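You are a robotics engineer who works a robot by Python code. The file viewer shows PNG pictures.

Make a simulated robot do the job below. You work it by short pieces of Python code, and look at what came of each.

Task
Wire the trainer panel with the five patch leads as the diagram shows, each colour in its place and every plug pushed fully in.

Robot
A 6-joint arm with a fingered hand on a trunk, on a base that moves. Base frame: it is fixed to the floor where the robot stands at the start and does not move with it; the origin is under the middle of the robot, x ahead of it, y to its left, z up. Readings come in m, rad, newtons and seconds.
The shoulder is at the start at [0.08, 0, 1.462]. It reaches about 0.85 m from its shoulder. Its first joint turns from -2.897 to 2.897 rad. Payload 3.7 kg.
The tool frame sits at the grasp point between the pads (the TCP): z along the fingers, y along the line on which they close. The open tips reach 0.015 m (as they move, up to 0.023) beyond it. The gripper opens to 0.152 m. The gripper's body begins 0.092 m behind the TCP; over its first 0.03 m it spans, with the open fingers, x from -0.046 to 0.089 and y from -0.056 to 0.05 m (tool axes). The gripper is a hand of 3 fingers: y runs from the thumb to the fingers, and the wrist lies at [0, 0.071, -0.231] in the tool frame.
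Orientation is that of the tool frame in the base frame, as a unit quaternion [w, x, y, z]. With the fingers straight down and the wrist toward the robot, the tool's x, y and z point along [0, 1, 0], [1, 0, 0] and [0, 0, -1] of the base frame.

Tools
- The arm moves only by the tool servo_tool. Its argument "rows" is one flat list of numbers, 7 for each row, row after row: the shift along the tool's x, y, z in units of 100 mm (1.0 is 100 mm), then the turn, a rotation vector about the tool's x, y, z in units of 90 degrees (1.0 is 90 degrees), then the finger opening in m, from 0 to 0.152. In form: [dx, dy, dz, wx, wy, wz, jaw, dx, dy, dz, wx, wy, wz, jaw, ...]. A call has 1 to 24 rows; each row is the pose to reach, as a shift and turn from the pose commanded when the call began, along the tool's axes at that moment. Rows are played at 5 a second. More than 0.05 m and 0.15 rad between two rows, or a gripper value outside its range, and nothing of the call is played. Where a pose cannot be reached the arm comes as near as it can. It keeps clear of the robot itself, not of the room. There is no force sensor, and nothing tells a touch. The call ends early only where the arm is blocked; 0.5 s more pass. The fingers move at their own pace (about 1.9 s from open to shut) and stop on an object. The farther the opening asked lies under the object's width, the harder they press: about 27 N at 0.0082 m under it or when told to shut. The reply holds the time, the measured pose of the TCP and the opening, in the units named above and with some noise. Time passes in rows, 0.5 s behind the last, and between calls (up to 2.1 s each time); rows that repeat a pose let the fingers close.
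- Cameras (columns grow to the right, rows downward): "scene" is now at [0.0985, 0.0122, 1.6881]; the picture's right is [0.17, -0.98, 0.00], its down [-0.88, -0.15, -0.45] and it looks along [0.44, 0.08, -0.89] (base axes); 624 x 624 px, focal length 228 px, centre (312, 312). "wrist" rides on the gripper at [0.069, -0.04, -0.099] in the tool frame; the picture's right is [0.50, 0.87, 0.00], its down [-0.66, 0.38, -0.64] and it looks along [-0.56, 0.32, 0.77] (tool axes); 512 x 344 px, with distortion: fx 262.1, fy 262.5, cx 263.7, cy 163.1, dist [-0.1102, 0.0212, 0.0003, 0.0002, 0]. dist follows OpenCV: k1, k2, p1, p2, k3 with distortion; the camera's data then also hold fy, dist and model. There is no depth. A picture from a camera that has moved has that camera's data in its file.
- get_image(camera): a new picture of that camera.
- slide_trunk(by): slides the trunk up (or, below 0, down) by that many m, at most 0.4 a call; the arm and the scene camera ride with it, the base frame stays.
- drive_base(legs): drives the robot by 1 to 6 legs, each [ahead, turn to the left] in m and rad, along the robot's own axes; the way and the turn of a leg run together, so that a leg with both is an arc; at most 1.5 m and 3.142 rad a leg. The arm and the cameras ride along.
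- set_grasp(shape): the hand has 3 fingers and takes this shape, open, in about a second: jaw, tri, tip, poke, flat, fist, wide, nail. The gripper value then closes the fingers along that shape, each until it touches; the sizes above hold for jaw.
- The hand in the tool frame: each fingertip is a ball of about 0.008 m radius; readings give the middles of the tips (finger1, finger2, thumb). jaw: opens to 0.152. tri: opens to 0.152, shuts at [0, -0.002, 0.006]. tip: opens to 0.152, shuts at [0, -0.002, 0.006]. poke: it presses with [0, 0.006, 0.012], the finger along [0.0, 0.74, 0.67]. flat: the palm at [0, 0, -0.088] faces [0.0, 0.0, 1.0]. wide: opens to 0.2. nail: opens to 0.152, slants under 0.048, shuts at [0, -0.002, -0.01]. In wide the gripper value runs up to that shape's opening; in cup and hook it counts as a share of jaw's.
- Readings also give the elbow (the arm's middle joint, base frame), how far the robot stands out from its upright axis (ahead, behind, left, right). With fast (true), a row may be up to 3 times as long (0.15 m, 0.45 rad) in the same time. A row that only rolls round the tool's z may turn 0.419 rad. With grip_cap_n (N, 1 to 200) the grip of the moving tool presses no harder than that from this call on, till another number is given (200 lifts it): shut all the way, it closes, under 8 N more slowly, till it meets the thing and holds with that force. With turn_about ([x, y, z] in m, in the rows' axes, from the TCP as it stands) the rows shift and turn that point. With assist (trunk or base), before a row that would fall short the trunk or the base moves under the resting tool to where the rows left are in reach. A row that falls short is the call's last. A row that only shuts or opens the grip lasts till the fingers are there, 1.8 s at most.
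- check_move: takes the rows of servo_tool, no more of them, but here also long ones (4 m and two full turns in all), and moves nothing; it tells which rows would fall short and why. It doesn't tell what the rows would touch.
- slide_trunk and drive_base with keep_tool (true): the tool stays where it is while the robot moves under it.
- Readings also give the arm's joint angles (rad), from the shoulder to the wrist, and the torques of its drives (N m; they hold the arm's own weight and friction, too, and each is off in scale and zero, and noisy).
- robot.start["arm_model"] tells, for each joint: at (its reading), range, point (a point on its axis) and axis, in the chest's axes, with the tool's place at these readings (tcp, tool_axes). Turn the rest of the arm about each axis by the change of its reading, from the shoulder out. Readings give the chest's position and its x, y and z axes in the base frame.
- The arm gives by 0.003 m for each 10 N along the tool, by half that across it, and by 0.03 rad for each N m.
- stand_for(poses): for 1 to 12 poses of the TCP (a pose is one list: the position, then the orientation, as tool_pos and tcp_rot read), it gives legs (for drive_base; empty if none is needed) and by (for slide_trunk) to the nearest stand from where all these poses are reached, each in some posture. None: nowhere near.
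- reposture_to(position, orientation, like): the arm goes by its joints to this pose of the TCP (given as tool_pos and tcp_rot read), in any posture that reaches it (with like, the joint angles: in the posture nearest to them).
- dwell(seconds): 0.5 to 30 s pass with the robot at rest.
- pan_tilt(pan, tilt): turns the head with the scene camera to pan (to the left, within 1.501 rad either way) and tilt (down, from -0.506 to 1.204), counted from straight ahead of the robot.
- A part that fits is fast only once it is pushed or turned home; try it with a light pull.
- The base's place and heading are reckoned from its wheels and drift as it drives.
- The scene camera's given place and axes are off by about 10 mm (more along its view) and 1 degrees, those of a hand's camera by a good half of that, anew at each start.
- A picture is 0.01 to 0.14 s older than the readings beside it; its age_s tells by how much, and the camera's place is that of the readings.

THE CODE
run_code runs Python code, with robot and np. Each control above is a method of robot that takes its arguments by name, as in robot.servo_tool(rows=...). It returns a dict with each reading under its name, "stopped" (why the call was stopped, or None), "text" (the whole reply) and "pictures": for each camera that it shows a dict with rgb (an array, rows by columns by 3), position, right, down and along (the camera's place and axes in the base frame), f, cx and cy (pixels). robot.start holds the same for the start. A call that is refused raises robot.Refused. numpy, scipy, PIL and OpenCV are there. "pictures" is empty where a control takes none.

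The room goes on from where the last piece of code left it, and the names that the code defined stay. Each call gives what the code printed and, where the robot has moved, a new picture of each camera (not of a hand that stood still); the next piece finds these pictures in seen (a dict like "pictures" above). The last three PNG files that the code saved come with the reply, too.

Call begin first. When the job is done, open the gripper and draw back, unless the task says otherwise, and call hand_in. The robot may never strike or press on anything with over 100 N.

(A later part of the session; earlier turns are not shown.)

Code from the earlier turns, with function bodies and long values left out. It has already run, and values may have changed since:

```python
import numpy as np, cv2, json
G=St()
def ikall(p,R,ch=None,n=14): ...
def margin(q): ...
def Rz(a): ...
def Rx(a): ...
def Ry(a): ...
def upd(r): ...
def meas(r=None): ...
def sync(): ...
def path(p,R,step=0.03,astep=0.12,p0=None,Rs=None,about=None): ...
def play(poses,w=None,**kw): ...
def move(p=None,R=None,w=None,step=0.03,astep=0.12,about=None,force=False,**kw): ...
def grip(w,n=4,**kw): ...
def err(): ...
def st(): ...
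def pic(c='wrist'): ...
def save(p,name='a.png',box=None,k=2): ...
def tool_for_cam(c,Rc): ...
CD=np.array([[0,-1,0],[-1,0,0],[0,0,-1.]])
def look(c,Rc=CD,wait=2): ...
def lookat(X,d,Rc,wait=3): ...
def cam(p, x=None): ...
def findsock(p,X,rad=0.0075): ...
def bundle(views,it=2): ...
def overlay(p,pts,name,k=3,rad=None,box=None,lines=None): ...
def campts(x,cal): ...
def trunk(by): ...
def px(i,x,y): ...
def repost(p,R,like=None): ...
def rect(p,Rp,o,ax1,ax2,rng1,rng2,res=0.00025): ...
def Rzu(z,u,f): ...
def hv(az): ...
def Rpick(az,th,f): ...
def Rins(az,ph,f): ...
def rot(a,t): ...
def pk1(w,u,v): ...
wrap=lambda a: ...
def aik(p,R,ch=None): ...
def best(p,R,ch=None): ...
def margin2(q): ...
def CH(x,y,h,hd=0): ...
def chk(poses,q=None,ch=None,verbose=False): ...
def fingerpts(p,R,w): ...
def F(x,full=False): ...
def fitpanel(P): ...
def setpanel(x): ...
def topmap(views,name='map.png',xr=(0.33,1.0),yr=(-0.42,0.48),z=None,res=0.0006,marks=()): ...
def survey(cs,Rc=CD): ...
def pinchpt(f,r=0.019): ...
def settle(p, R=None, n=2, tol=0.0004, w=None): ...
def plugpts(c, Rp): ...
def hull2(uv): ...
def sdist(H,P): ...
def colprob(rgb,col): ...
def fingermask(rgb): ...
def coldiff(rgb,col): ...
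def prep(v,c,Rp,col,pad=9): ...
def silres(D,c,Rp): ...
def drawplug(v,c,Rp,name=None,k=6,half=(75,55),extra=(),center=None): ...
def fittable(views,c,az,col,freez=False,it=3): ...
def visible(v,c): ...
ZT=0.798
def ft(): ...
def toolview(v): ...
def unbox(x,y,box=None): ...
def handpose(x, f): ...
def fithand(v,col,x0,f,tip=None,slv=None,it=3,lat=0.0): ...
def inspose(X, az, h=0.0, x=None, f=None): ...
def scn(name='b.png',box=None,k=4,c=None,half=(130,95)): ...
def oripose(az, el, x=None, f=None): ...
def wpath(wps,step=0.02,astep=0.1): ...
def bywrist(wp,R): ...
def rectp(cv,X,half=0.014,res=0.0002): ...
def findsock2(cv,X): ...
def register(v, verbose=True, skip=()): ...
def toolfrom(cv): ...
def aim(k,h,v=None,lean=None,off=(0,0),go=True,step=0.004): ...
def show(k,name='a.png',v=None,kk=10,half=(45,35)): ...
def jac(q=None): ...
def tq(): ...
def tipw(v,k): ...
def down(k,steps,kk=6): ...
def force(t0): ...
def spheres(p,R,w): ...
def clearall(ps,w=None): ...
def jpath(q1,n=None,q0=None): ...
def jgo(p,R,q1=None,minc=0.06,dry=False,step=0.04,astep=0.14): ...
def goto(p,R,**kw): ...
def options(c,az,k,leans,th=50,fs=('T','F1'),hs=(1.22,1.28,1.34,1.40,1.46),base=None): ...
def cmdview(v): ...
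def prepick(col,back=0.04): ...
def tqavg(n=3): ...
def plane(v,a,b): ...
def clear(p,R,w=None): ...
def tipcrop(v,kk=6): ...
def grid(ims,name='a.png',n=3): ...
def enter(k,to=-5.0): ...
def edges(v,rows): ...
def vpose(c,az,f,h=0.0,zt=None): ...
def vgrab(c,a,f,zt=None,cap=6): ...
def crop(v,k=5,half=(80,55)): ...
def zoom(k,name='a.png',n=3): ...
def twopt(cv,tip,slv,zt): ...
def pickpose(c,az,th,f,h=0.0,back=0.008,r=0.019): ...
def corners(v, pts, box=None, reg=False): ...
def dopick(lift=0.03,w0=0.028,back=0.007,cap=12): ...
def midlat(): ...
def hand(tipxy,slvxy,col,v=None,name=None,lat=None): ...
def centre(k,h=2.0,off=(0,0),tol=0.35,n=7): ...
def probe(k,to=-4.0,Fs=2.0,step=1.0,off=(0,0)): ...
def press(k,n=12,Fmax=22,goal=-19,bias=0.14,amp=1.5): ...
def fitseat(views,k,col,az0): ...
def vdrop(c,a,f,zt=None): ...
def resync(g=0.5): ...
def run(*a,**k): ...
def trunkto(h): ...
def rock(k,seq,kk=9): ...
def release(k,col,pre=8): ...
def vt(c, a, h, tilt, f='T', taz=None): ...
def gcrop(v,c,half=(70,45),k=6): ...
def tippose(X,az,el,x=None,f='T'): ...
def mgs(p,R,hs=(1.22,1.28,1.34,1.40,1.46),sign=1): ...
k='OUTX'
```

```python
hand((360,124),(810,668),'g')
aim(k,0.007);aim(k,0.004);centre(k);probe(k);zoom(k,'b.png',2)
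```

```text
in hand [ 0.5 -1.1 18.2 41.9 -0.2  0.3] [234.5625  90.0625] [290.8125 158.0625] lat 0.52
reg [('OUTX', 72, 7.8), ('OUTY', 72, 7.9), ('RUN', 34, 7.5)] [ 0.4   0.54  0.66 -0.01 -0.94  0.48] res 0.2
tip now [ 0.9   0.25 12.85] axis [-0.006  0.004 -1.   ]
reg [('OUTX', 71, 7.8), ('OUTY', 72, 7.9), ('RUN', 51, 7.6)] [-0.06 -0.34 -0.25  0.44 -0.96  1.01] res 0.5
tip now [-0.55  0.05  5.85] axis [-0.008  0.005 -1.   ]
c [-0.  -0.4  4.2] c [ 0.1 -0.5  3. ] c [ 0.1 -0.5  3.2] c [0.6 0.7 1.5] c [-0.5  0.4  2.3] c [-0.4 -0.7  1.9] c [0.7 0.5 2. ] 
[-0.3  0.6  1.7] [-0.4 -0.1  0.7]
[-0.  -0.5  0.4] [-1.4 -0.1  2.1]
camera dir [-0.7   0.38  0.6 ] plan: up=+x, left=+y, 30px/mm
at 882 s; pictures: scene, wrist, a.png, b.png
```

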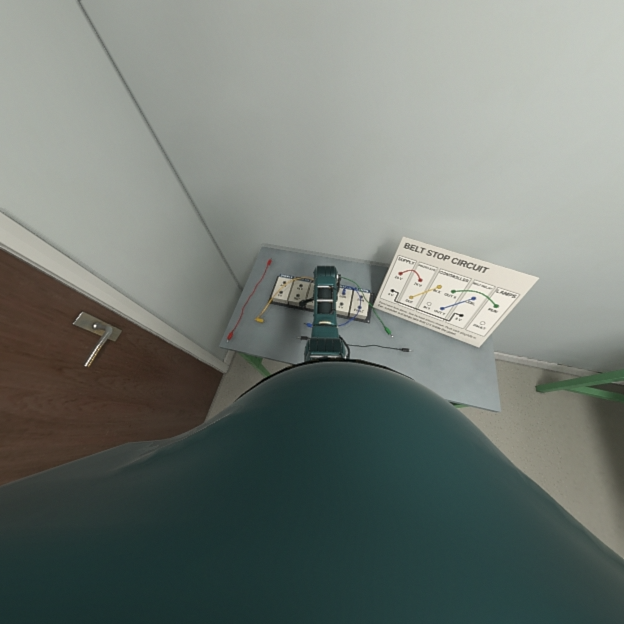

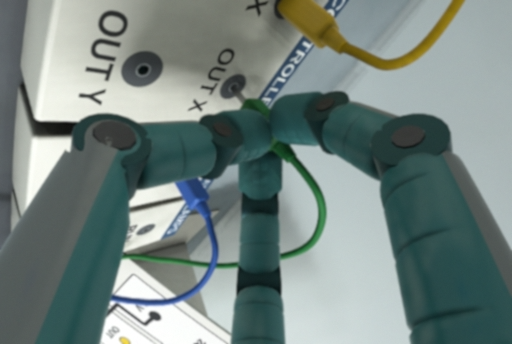

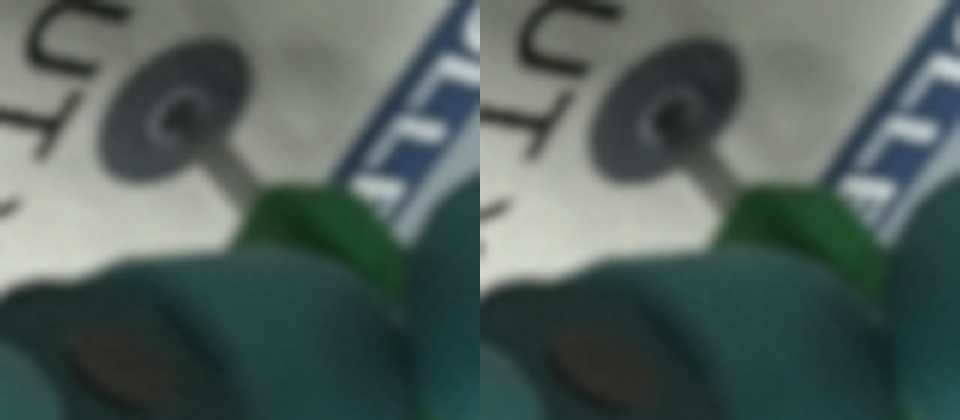

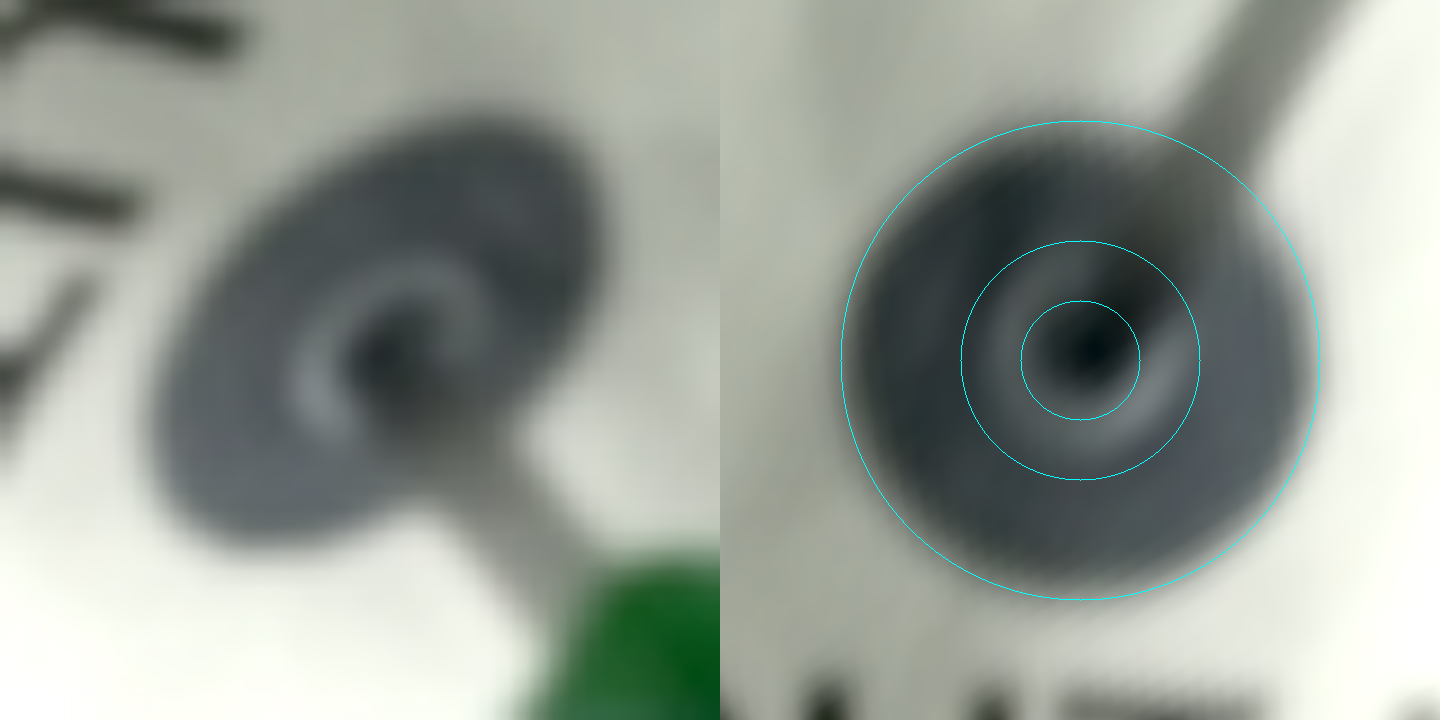

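```python
def probe2(k,to=-4.0,Fs=4.0,step=1.0,off=(0,0)):
    ims=[]
    for i in range(10):
        v=pic();t=tipw(v,k);F=force(G.t0);print(t.round(1),F.round(1));ims.append(tipcrop(v))
        if t[2]<to or (F[2]>Fs): break
        e=np.array(off)-t[:2] if t[2]>-1.5 else np.zeros(2)
        play([(G.p+np.r_[0.4*e,-step]*1e-3,G.R)]*2)
    grid(ims[-6:])
probe2(k);zoom(k,'b.png',2)
```

```text
[-0.  -0.5  0.3] [-1.4 -0.1  2.1]
[ 0.1  0.2 -0.3] [ 1.7  0.1 -2.1]
[-0.1 -0.  -1.6] [-0.2  0.   0.4]
[ 0.1 -0.  -2.5] [-0.2 -0.3  0. ]
[ 0.4 -0.2 -3.3] [-0.3 -0.3  1.4]
[-0.2 -0.2 -4. ] [ 0.5 -0.2  1.4]
camera dir [-0.71  0.39  0.58] plan: up=+x, left=+y, 30px/mm
at 884 s; pictures: scene, wrist, a.png, b.png
```

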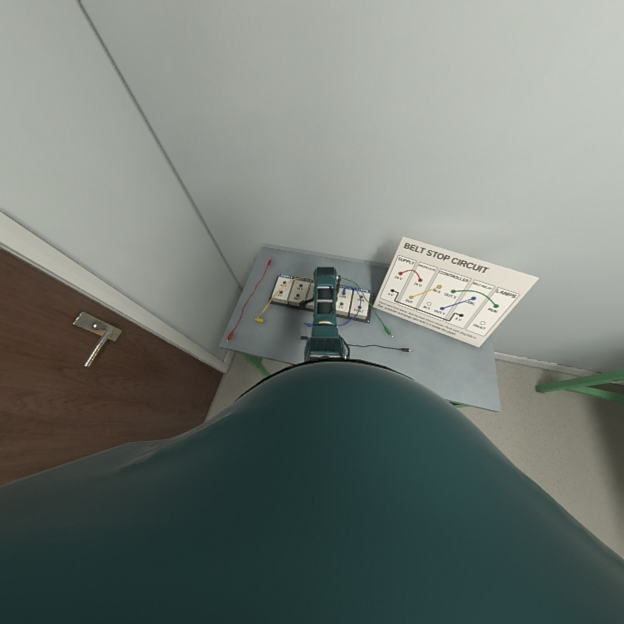

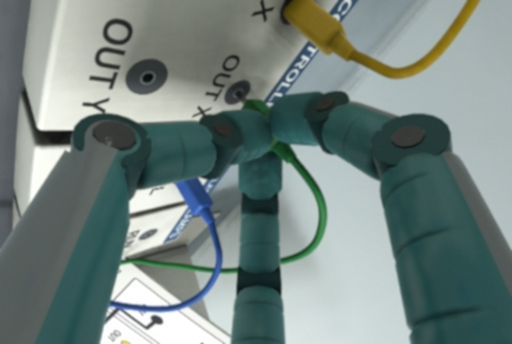

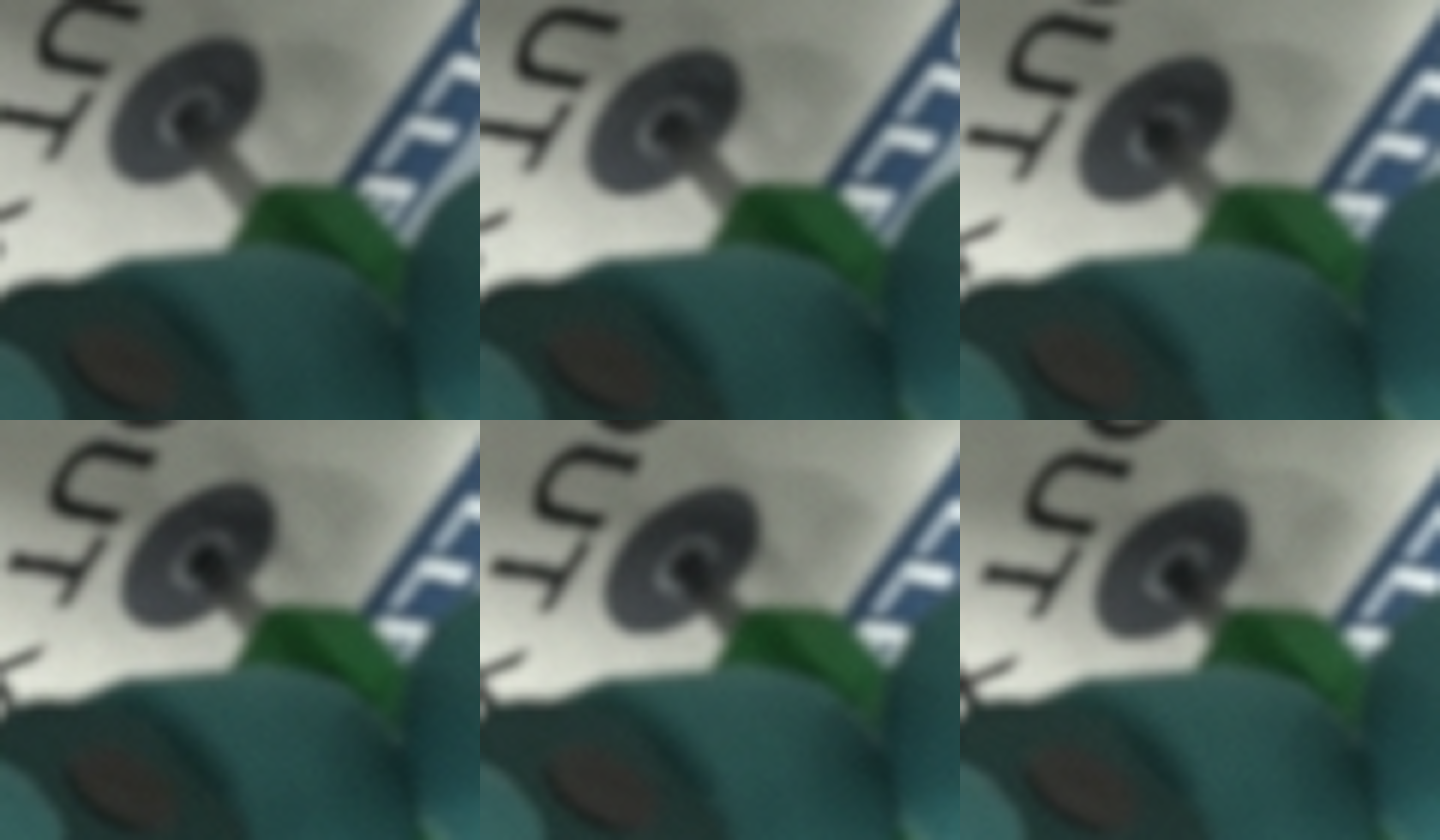

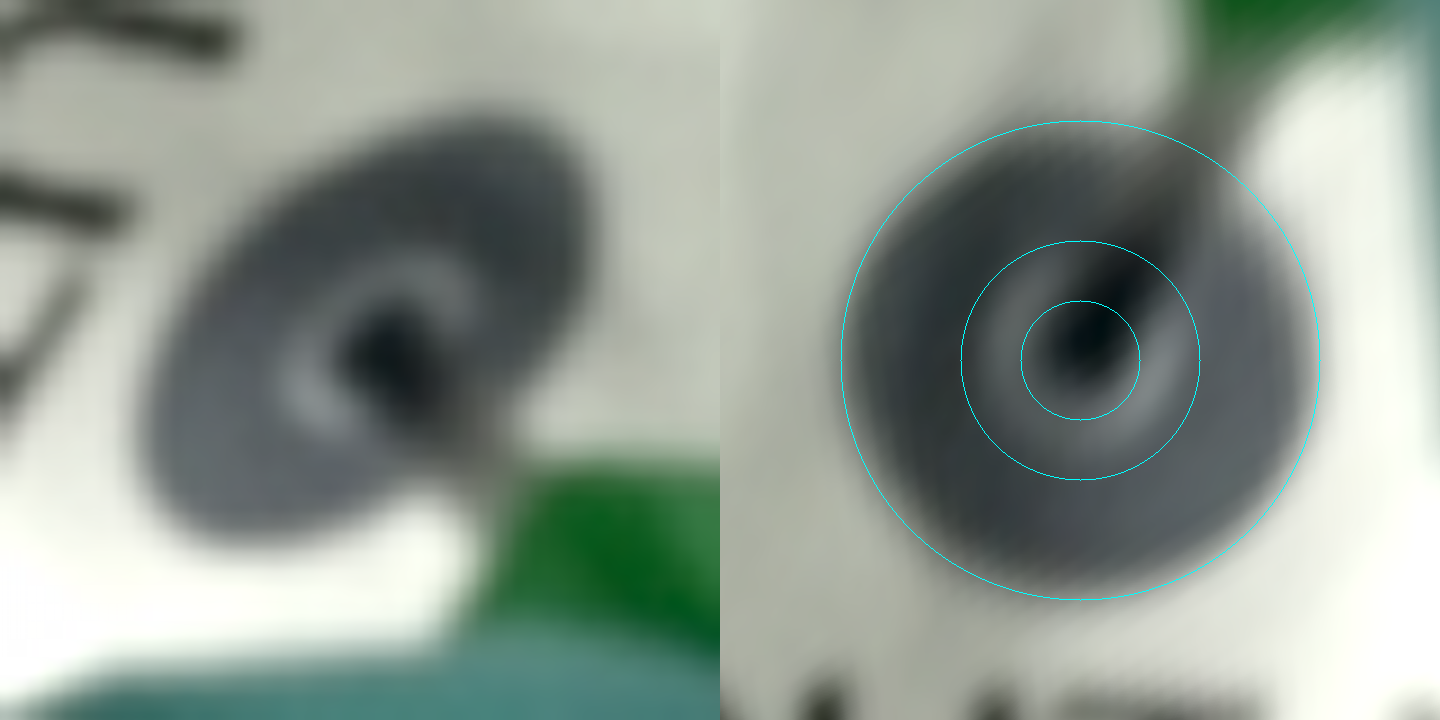

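```python
press(k,4,Fmax=14);grip(G.w,2,grip_cap_n=19);press(k,14,Fmax=22,goal=-15.3)
```

```text
0 [-0.2 -0.2 -4.1] [ 0.5 -0.2  1.4] 0.0134
1 [-0.1 -0.2 -5.1] [-0.7 -0.1  3.5] 0.0134
2 [ 0.1 -0.2 -6.3] [-1.7 -0.3  7.1] 0.0134
3 [ 0.3 -0.2 -8.6] [-0.4  0.2  5. ] 0.0134
[[10.8, 6.5, 5.2], [-12.3, 7.0, 5.1], [0.3, -4.0, -0.5]]
0 [  0.8  -0.3 -10.1] [-1.1 -0.3  7.5] 0.014
1 [  0.8  -0.2 -10.6] [-2.2 -0.1 10.9] 0.0137
2 [  1.7  -0.1 -11.5] [-3.2 -0.7 12.1] 0.0133
3 [  0.9   0.4 -12.3] [-3.1 -1.4 15.5] 0.0138
4 [  0.7  -0.4 -14.5] [-2.  -0.5 16.9] 0.0138
5 [  0.7  -0.5 -16.1] [-2.3  1.  15.2] 0.0131
[[10.6, 6.4, 3.7], [-10.8, 6.4, 4.2], [0.0, -1.7, -1.3]]
at 892 s; pictures: scene, wrist, a.png
```

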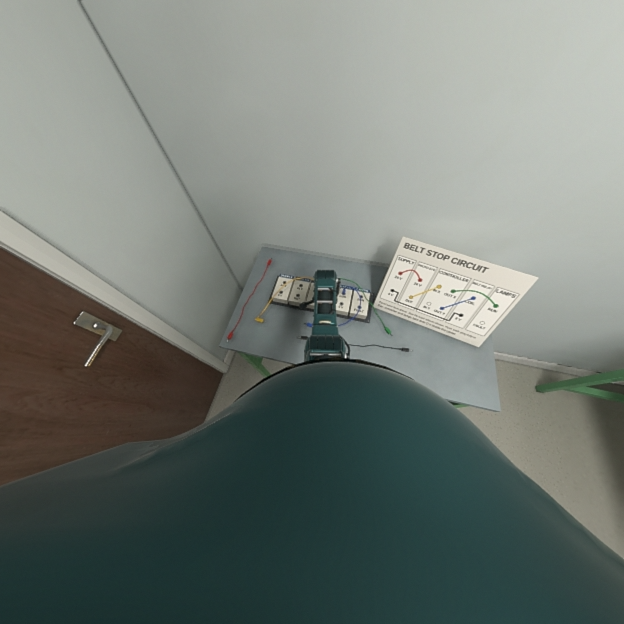

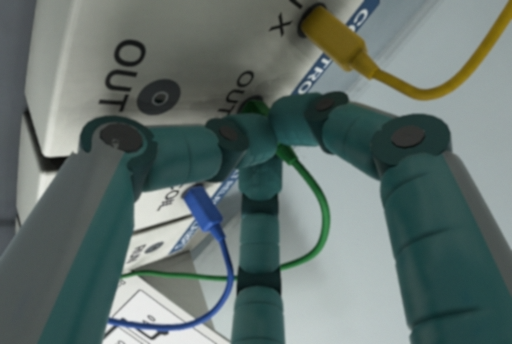

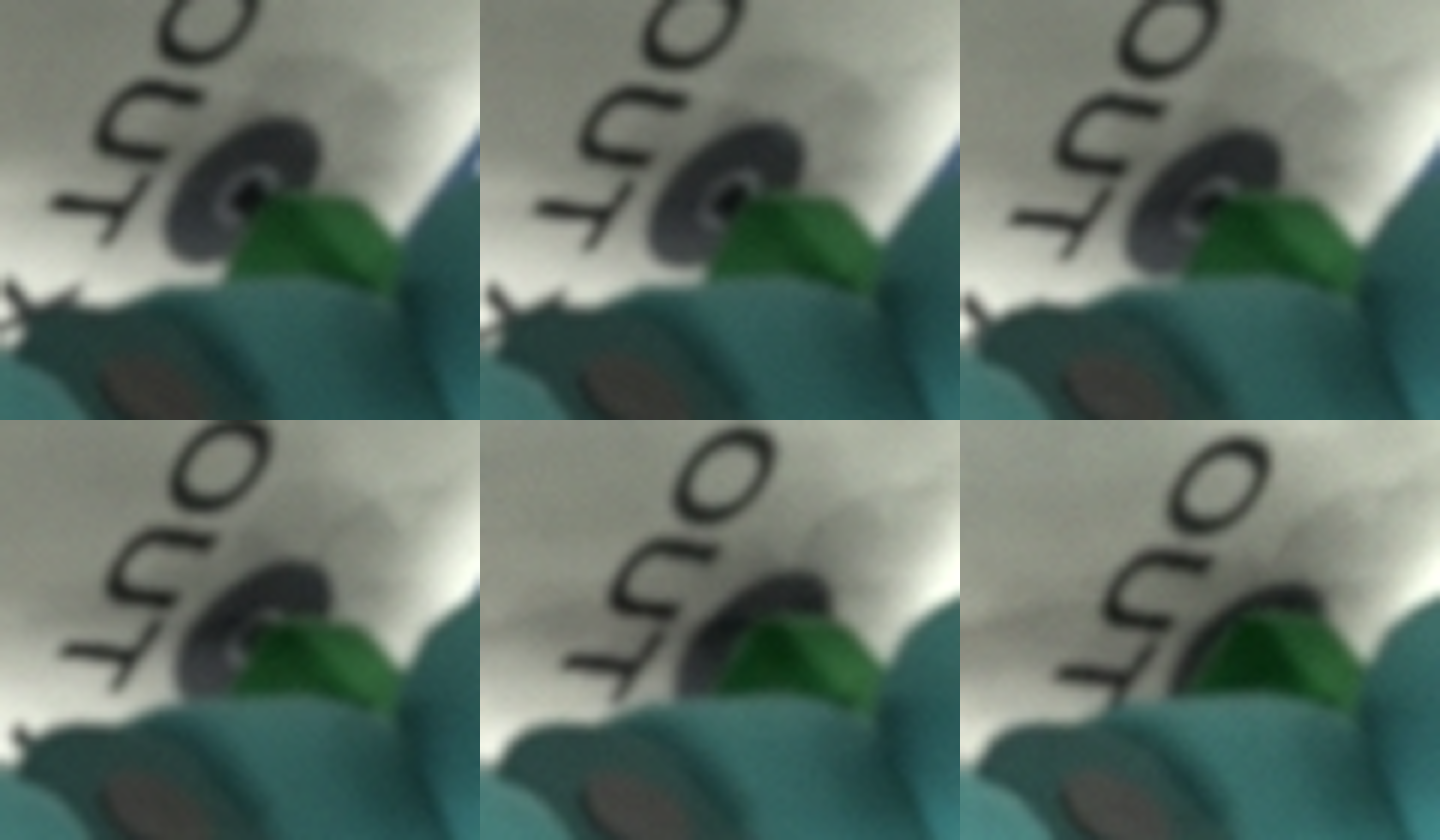

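```python
rock(k,[(0,0,-1.5),(1,0,-3),(0,1,-3.5),(-1,0,-3.5),(0,-1,-3.5),(0,0,-2)])
```

```text
(0, 0, -1.5) [  0.9  -0.7 -16.6] [-5.1 -0.3 21.2]
(1, 0, -3) [  1.4  -0.1 -16.6] [-5.9 -0.6 24.4]
(0, 1, -3.5) [  1.5   0.  -16.6] [-3.8 -1.6 23. ]
(-1, 0, -3.5) [  1.4   0.  -16.6] [-1.7 -0.4 21.2]
(0, -1, -3.5) [  1.4  -0.2 -16.6] [-3.5  0.7 21.9]
(0, 0, -2) [  1.5  -0.1 -16.6] [-3.5 -1.1 21.4]
at 898 s; pictures: scene, wrist, a.png
```

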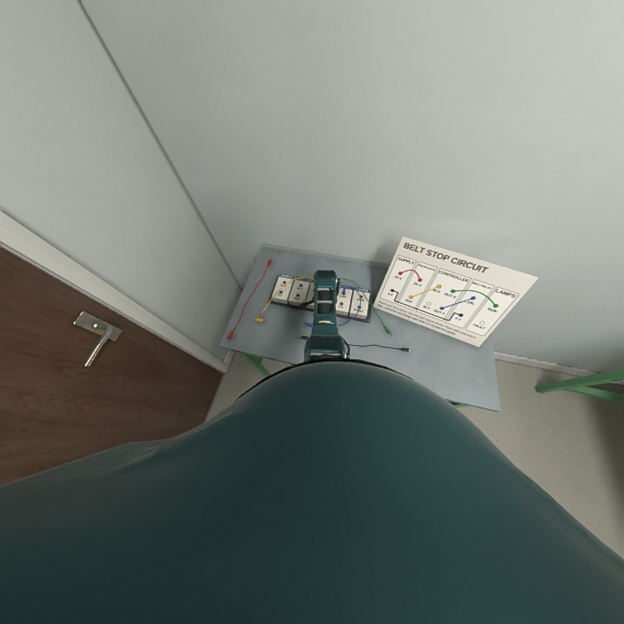

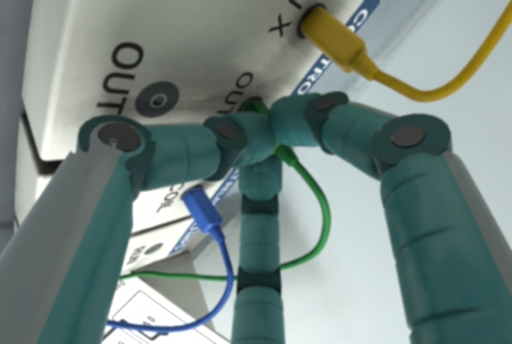

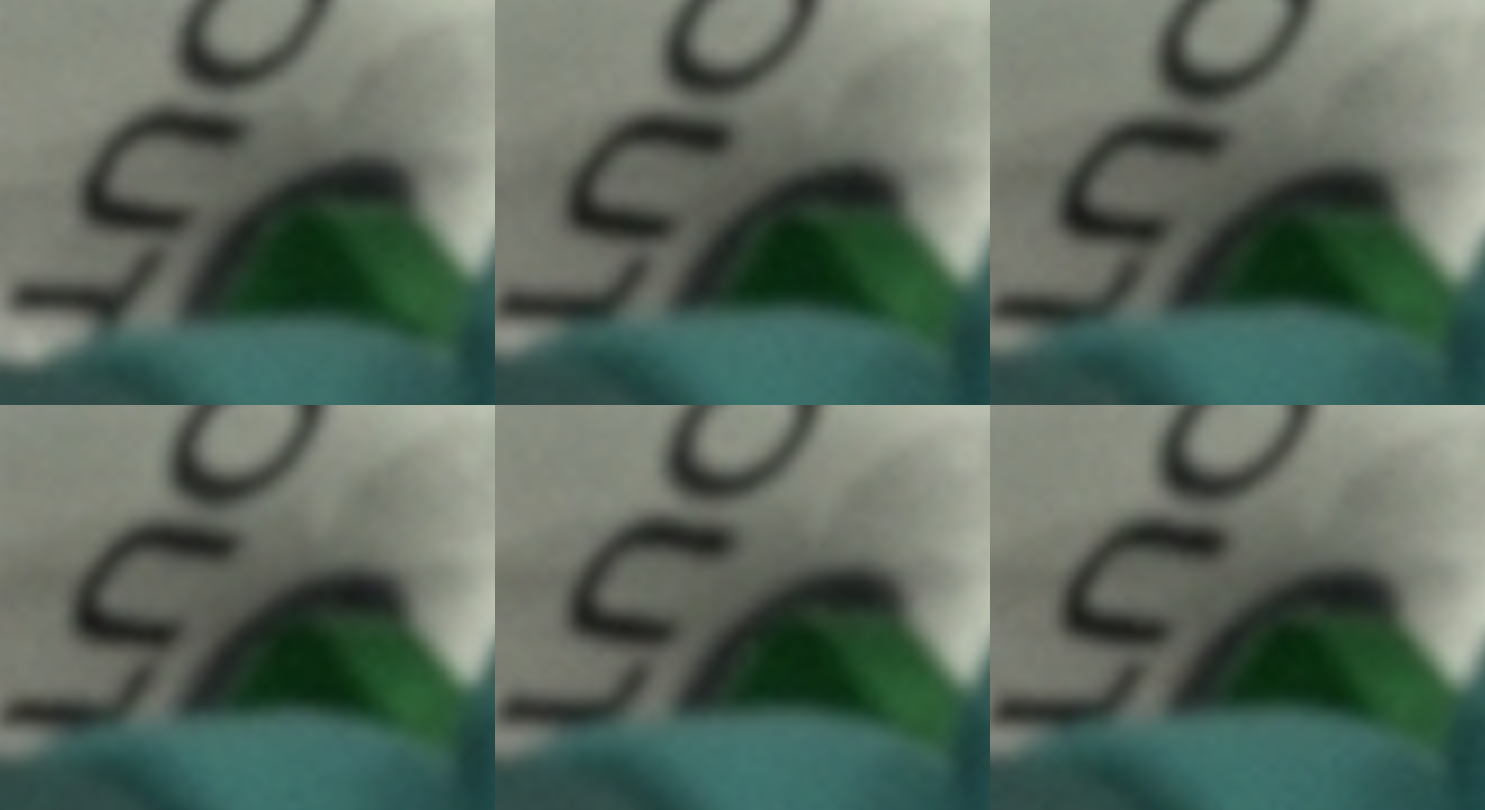

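```python
release(k,'g')
```

```text
unloaded [  1.   -0.4 -16.2] [1.  0.1 8.1] [[10.6, 6.4, 3.7], [-10.9, 6.5, 3.5], [0.0, -1.5, -0.8]]
cap6 [  0.7  -0.9 -16.7] [-0.6 -0.2  8.4] [[13.0, 6.8, 5.0], [-11.6, 7.5, 5.2], [0.4, -8.0, 1.8]]
cap2 [ -0.7  -1.  -19. ] [-0.9 -0.   6. ] [[12.8, 7.2, 6.0], [-13.1, 8.0, 5.7], [0.3, -13.2, 5.3]]
open [ -0.5  -0.7 -15.2] [ 0.5 -0.1  7.5] [[15.5, 8.7, 5.3], [-17.2, 10.3, 5.8], [0.2, -17.8, 5.7]]
up [-1.3 -1.5 -2.8] [-0.9 -0.   1.9] [[18.0, 10.5, 5.9], [-18.4, 10.8, 7.4], [0.5, -23.1, 5.3]]
back [-16.1  -1.1  15.7] [-0.1 -0.1  0.7] [[22.2, 12.7, 6.0], [-21.5, 13.2, 6.1], [0.0, -26.6, 6.2]]
seat fit: gap mm 1.14 [  0.   -0.    1.1 181.9  -0.3  -0.1]
at 911 s; pictures: scene, wrist, b.png, a.png
```

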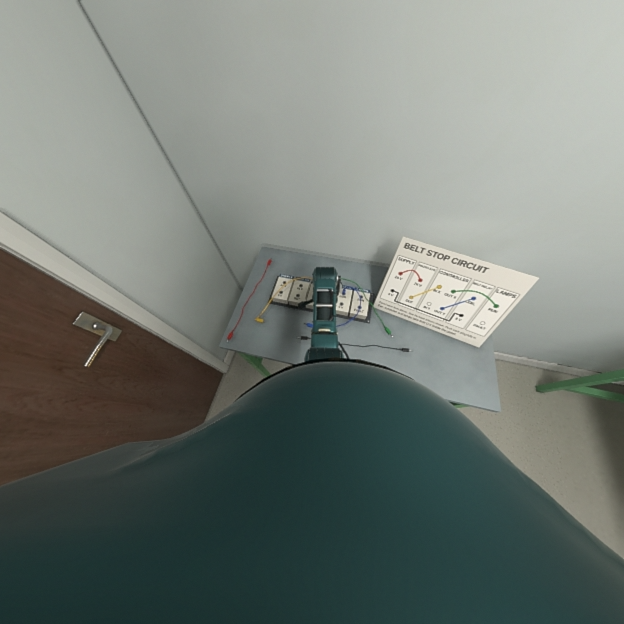

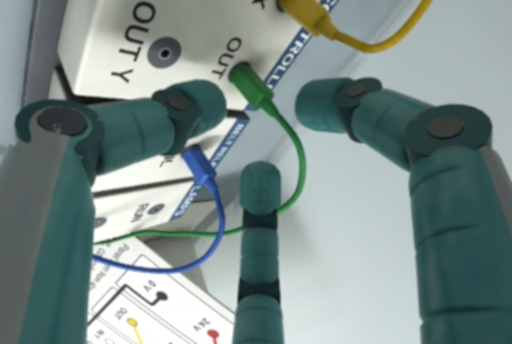

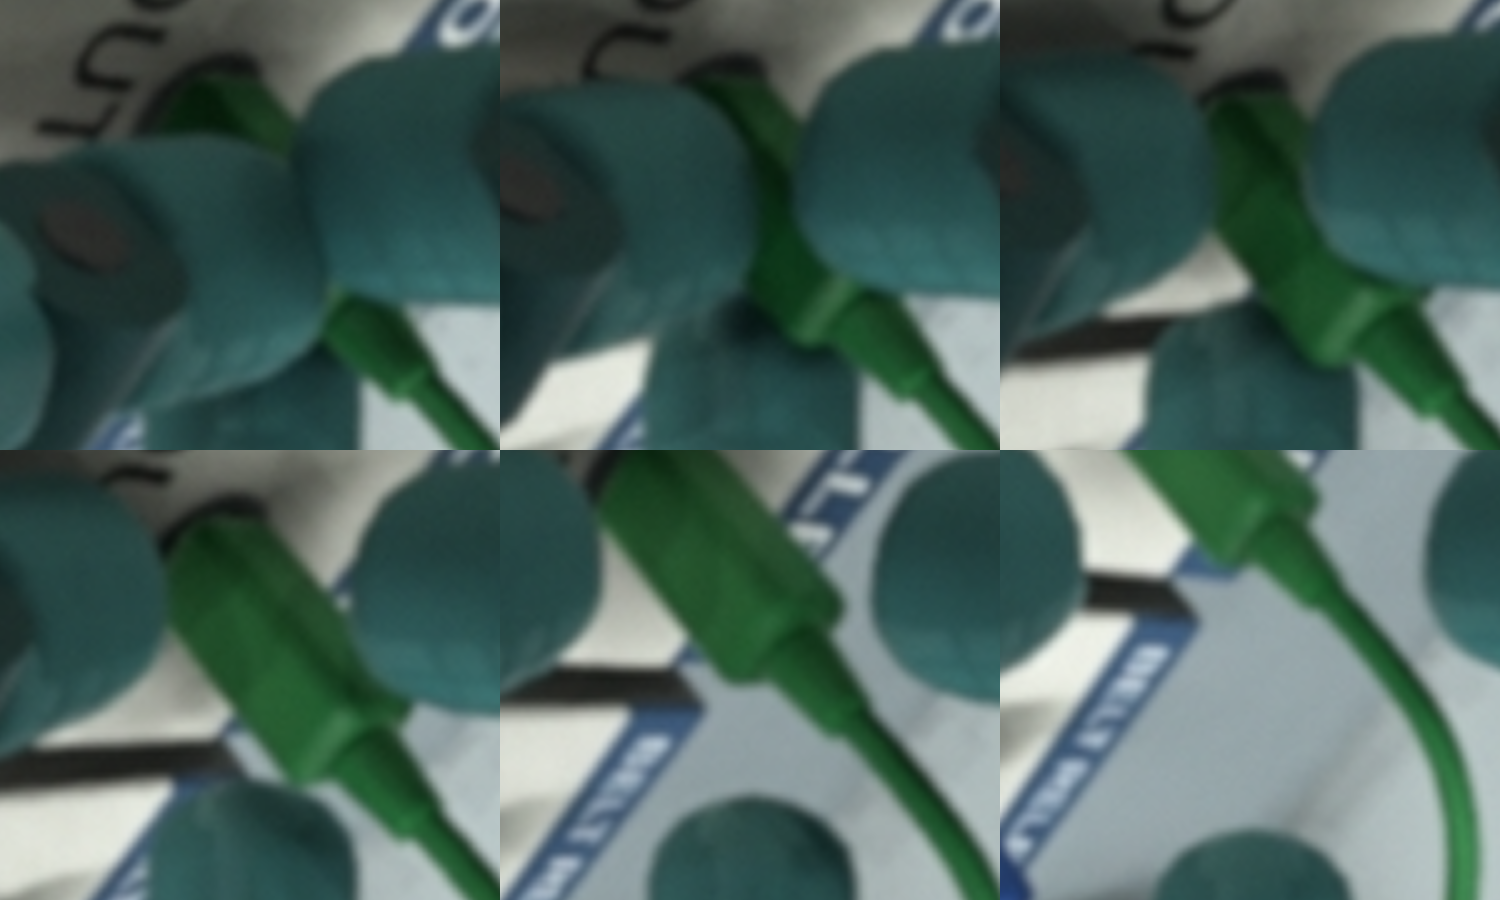

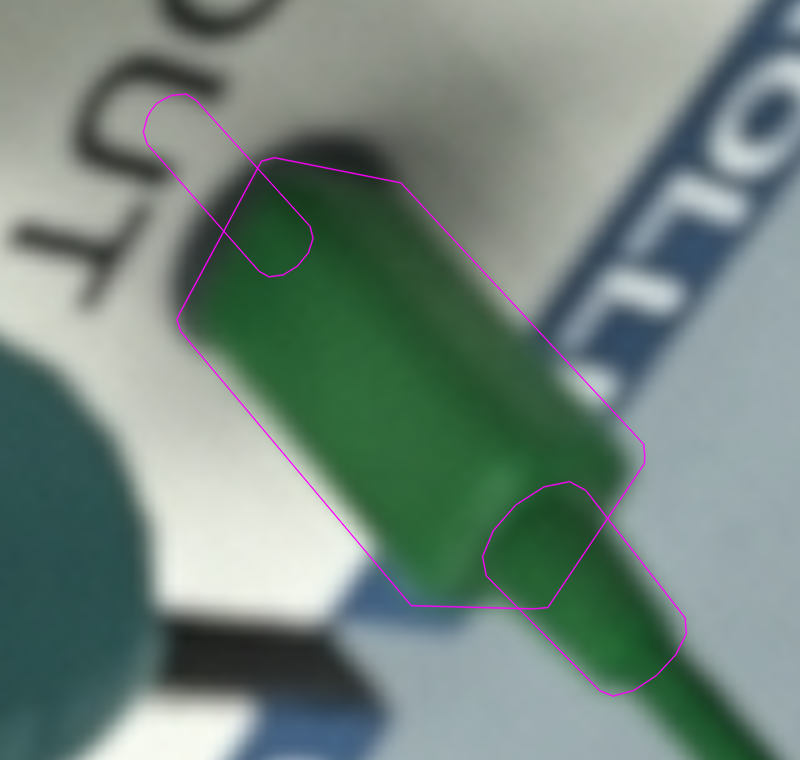

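```python
run([(G.p+[-0.04,0,0.03],G.R),(G.p+[-0.07,0,0.045],G.R)],step=0.012,minc=0.0)
def overview(cs,xr=(0.38,0.88),yr=(-0.35,0.46),res=0.0006,name='map.png'):
    vs=survey(cs);topmap(vs,name,xr=xr,yr=yr,res=res);return vs
p,R=tool_for_cam([0.60,-0.04,1.13],CD);jgo(p,R,minc=0.03,dry=True)
```

```text
n 8 margin 0.17 jump 0.06 [-0.18  0.16  0.    1.71 -0.01 -1.83  0.14] {'table': 0.069, 'panel': 0.025, 'card': 0.168, 'wall': 0.225, 'left': 0.439}
jgo n 30 {'table': 0.109, 'panel': 0.071, 'card': 0.167, 'wall': 0.272, 'left': 0.439} box [ 0.6  -0.04  0.94] [0.63 0.06 1.  ] [ 0.39 -0.08  0.    1.98  1.   -1.24  1.45]
at 913 s; pictures: scene, wrist
```

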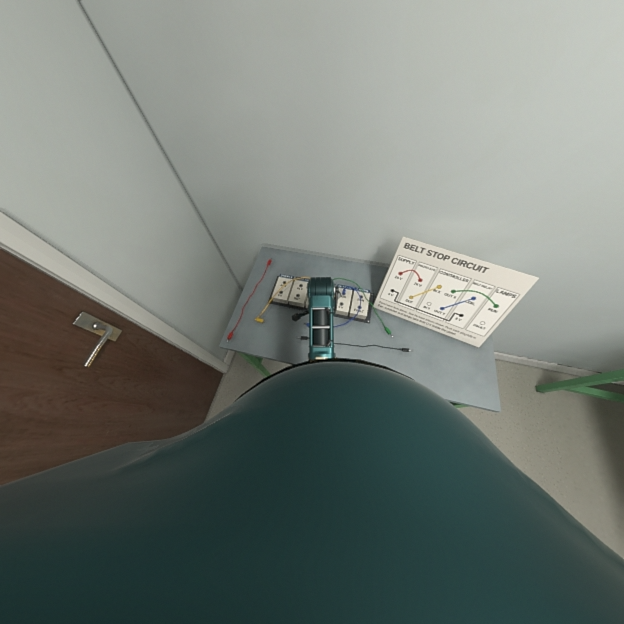

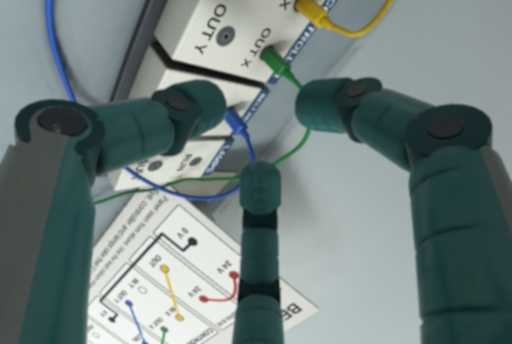

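```python
jgo(p,R,minc=0.03);vs=overview([[0.63,-0.04,1.14]],xr=(0.42,0.86),yr=(-0.33,0.25),res=0.0005);s=scn('b.png',c=np.array([0.65,0.0,0.85]),half=(80,55),k=7)
```

```text
jgo n 30 {'table': 0.109, 'panel': 0.071, 'card': 0.167, 'wall': 0.272, 'left': 0.439} box [ 0.6  -0.04  0.94] [0.63 0.06 1.  ] [ 0.39 -0.08  0.    1.98  1.   -1.24  1.45]
at 924 s; pictures: scene, wrist, map.png, b.png
```

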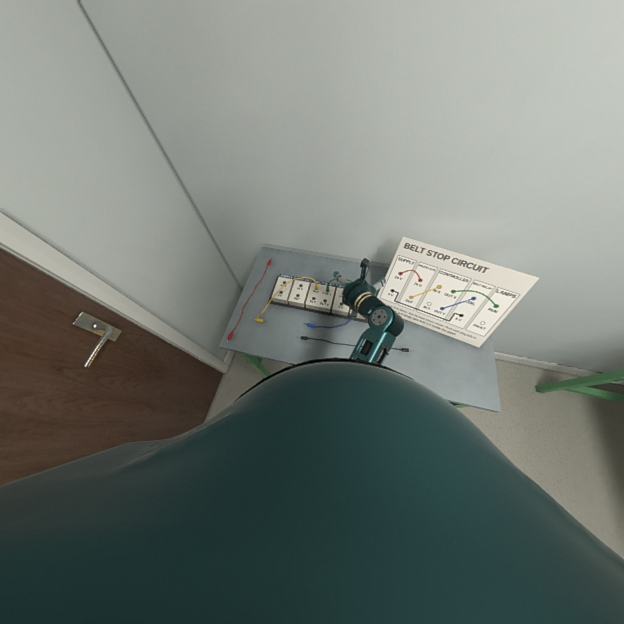

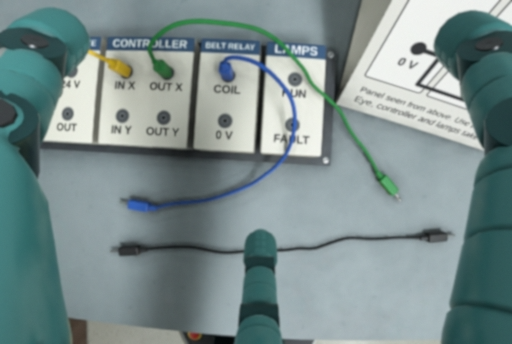

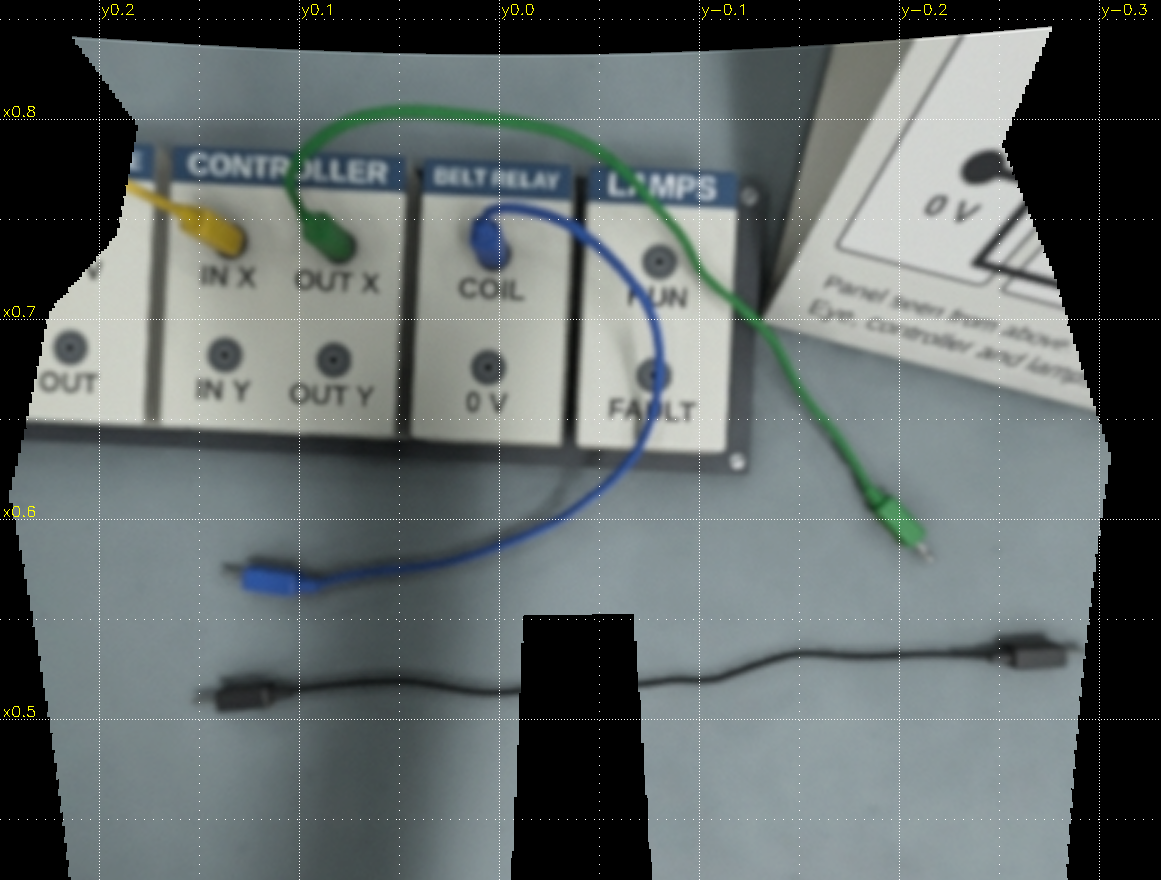

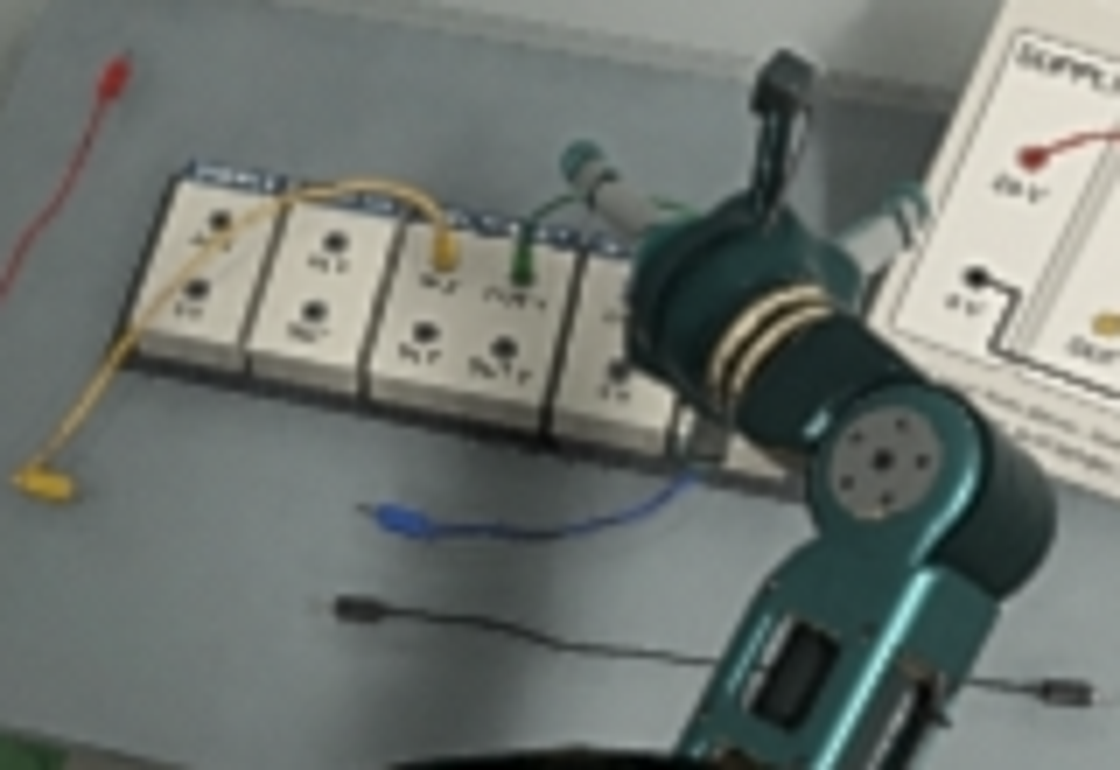

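```python
G.c=np.array([0.570,0.111,ZT+0.006]);G.az=80;G.f='T';G.th=49;G.zt=ZT
p0,R=pickpose(G.c,G.az,G.th,G.f,back=0.0095);print(clear(p0,R,0.028),mgs(p0,R))
grip(0.04,7)
jgo(p0-0.035*R[:,2]+[-0.01,0,0.09],R,minc=0.04)
trunkto(1.33)
prepick('b',back=0.03);save(G.v['rgb'],'b.png',k=2)
```

```text
{'table': np.float64(-0.002075451345612758), 'panel': np.float64(0.02050419008918343), 'card': np.float64(0.14771616979185181), 'wall': np.float64(0.2821361495909501), 'left': np.float64(0.4658885450353765)} [(0.29, 1.6, 1.8), (0.29, 1.4, 1.6), (0.3, 1.0, 1.3), (0.34, 0.4, 0.9), None]
jgo n 18 {'table': 0.101, 'panel': 0.072, 'card': 0.157, 'wall': 0.276, 'left': 0.488} box [ 0.55 -0.03  0.93] [0.63 0.08 1.  ] [ 0.4   0.24  0.    1.1   1.5  -1.79  1.33]
trunk 1.3303 margin 0.21 [0.3 0.8 0.5]
n 8 margin 0.22 jump 0.06 [ 0.38  0.24  0.    1.21  1.53 -1.77  1.44] {'table': 0.017, 'panel': 0.021, 'card': 0.158, 'wall': 0.286, 'left': 0.483}
(array([0.5688, 0.1146, 0.804 ]), np.float64(83.79665469859994), np.float64(0.1532748107959606)) (array([0.5695, 0.1151, 0.804 ]), np.float64(83.93876345778946), np.float64(0.15623669761870268))
at 937 s; pictures: scene, wrist, a.png, b.png
```

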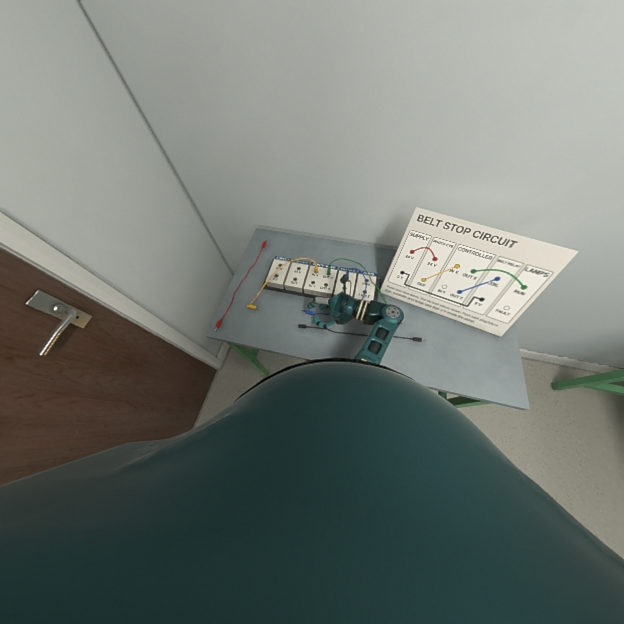

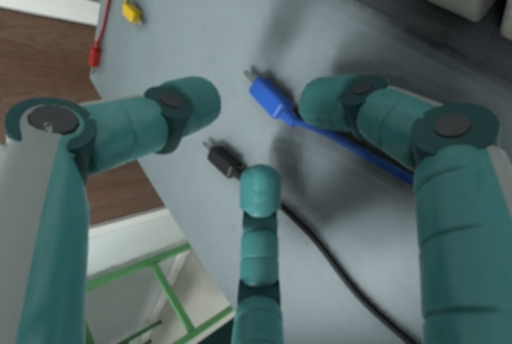

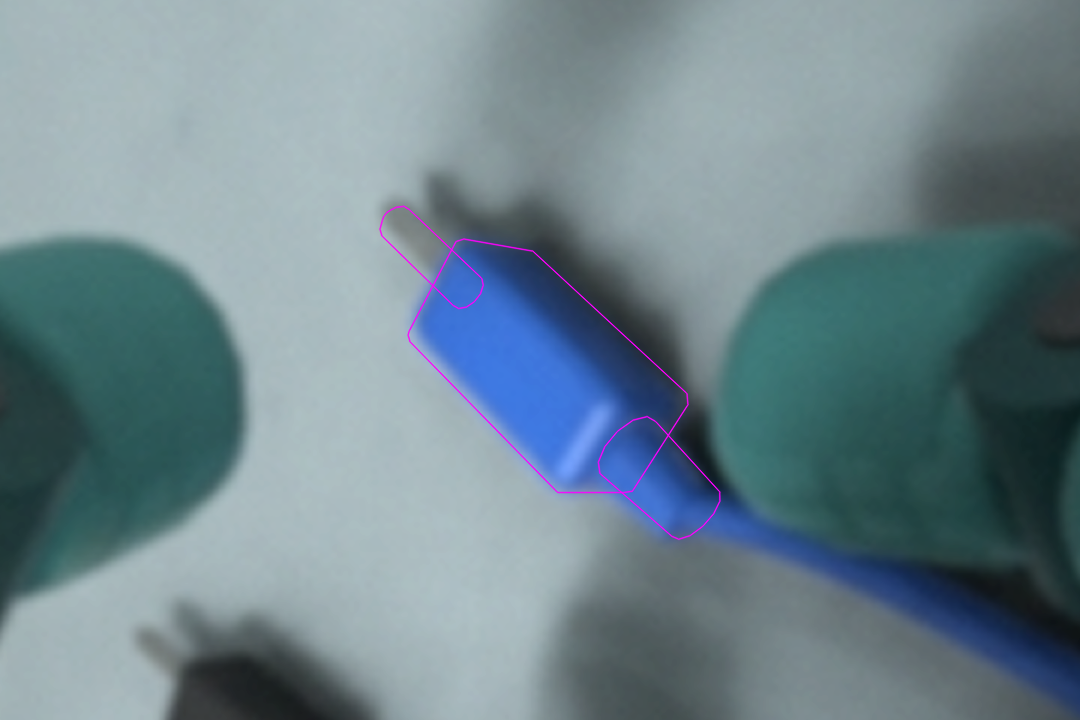

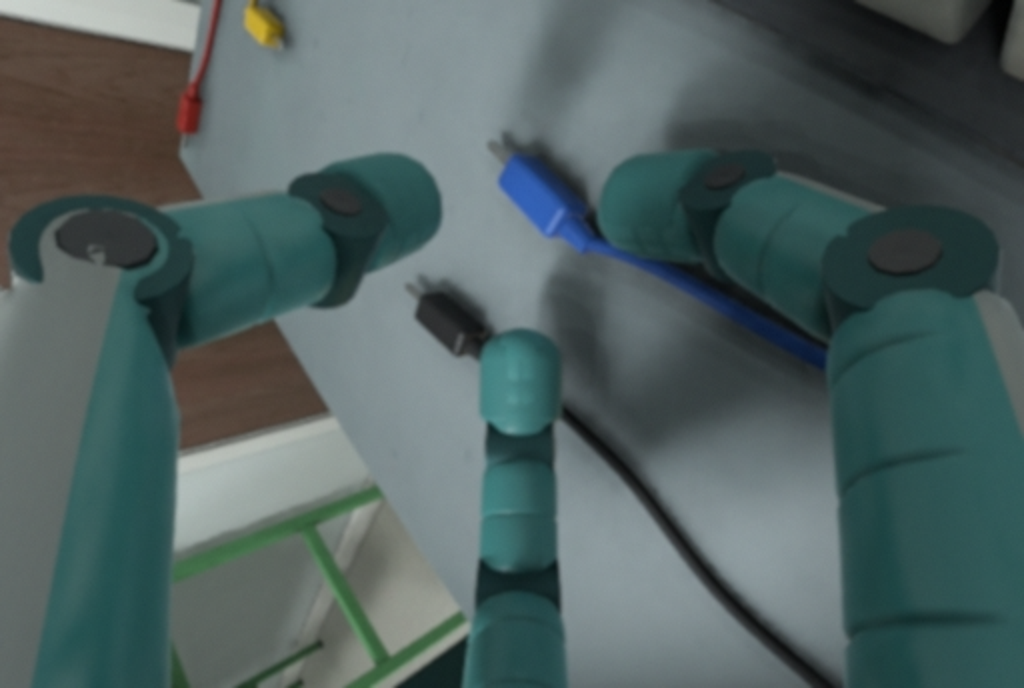

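```python
G.az=82.5
dopick(back=0.0095)
```

```text
n 4 margin 0.25 jump 0.02 [ 0.31  0.26  0.    1.18  1.53 -1.74  1.43] {'table': 0.018, 'panel': 0.019, 'card': 0.151, 'wall': 0.28, 'left': 0.462}
3 [-0.4 -0.9  0.4] | 1 [ 0.2 -0.5  0.1] | -1 [-0.1  0.2  2.2] | -2 [0.6 1.4 3.3] | -3 [-0.5  0.8  4.5] | 
0.021 [ 0.7 -0.1  3.4] 0.021 | 0.016 [-0.1 -0.9  5.7] 0.0145 | 0.006 [-0.1 -1.8  5.9] 0.0133 | 
 0.0133 [[11.2, 6.7, 4.3], [-12.1, 6.4, 4.7], [0.4, -3.9, 0.4]]
0.0133 [[11.2, 6.7, 4.3], [-12.1, 6.4, 4.7], [0.4, -3.9, 0.4]]
at 950 s; pictures: scene, wrist, a.png, b.png
```

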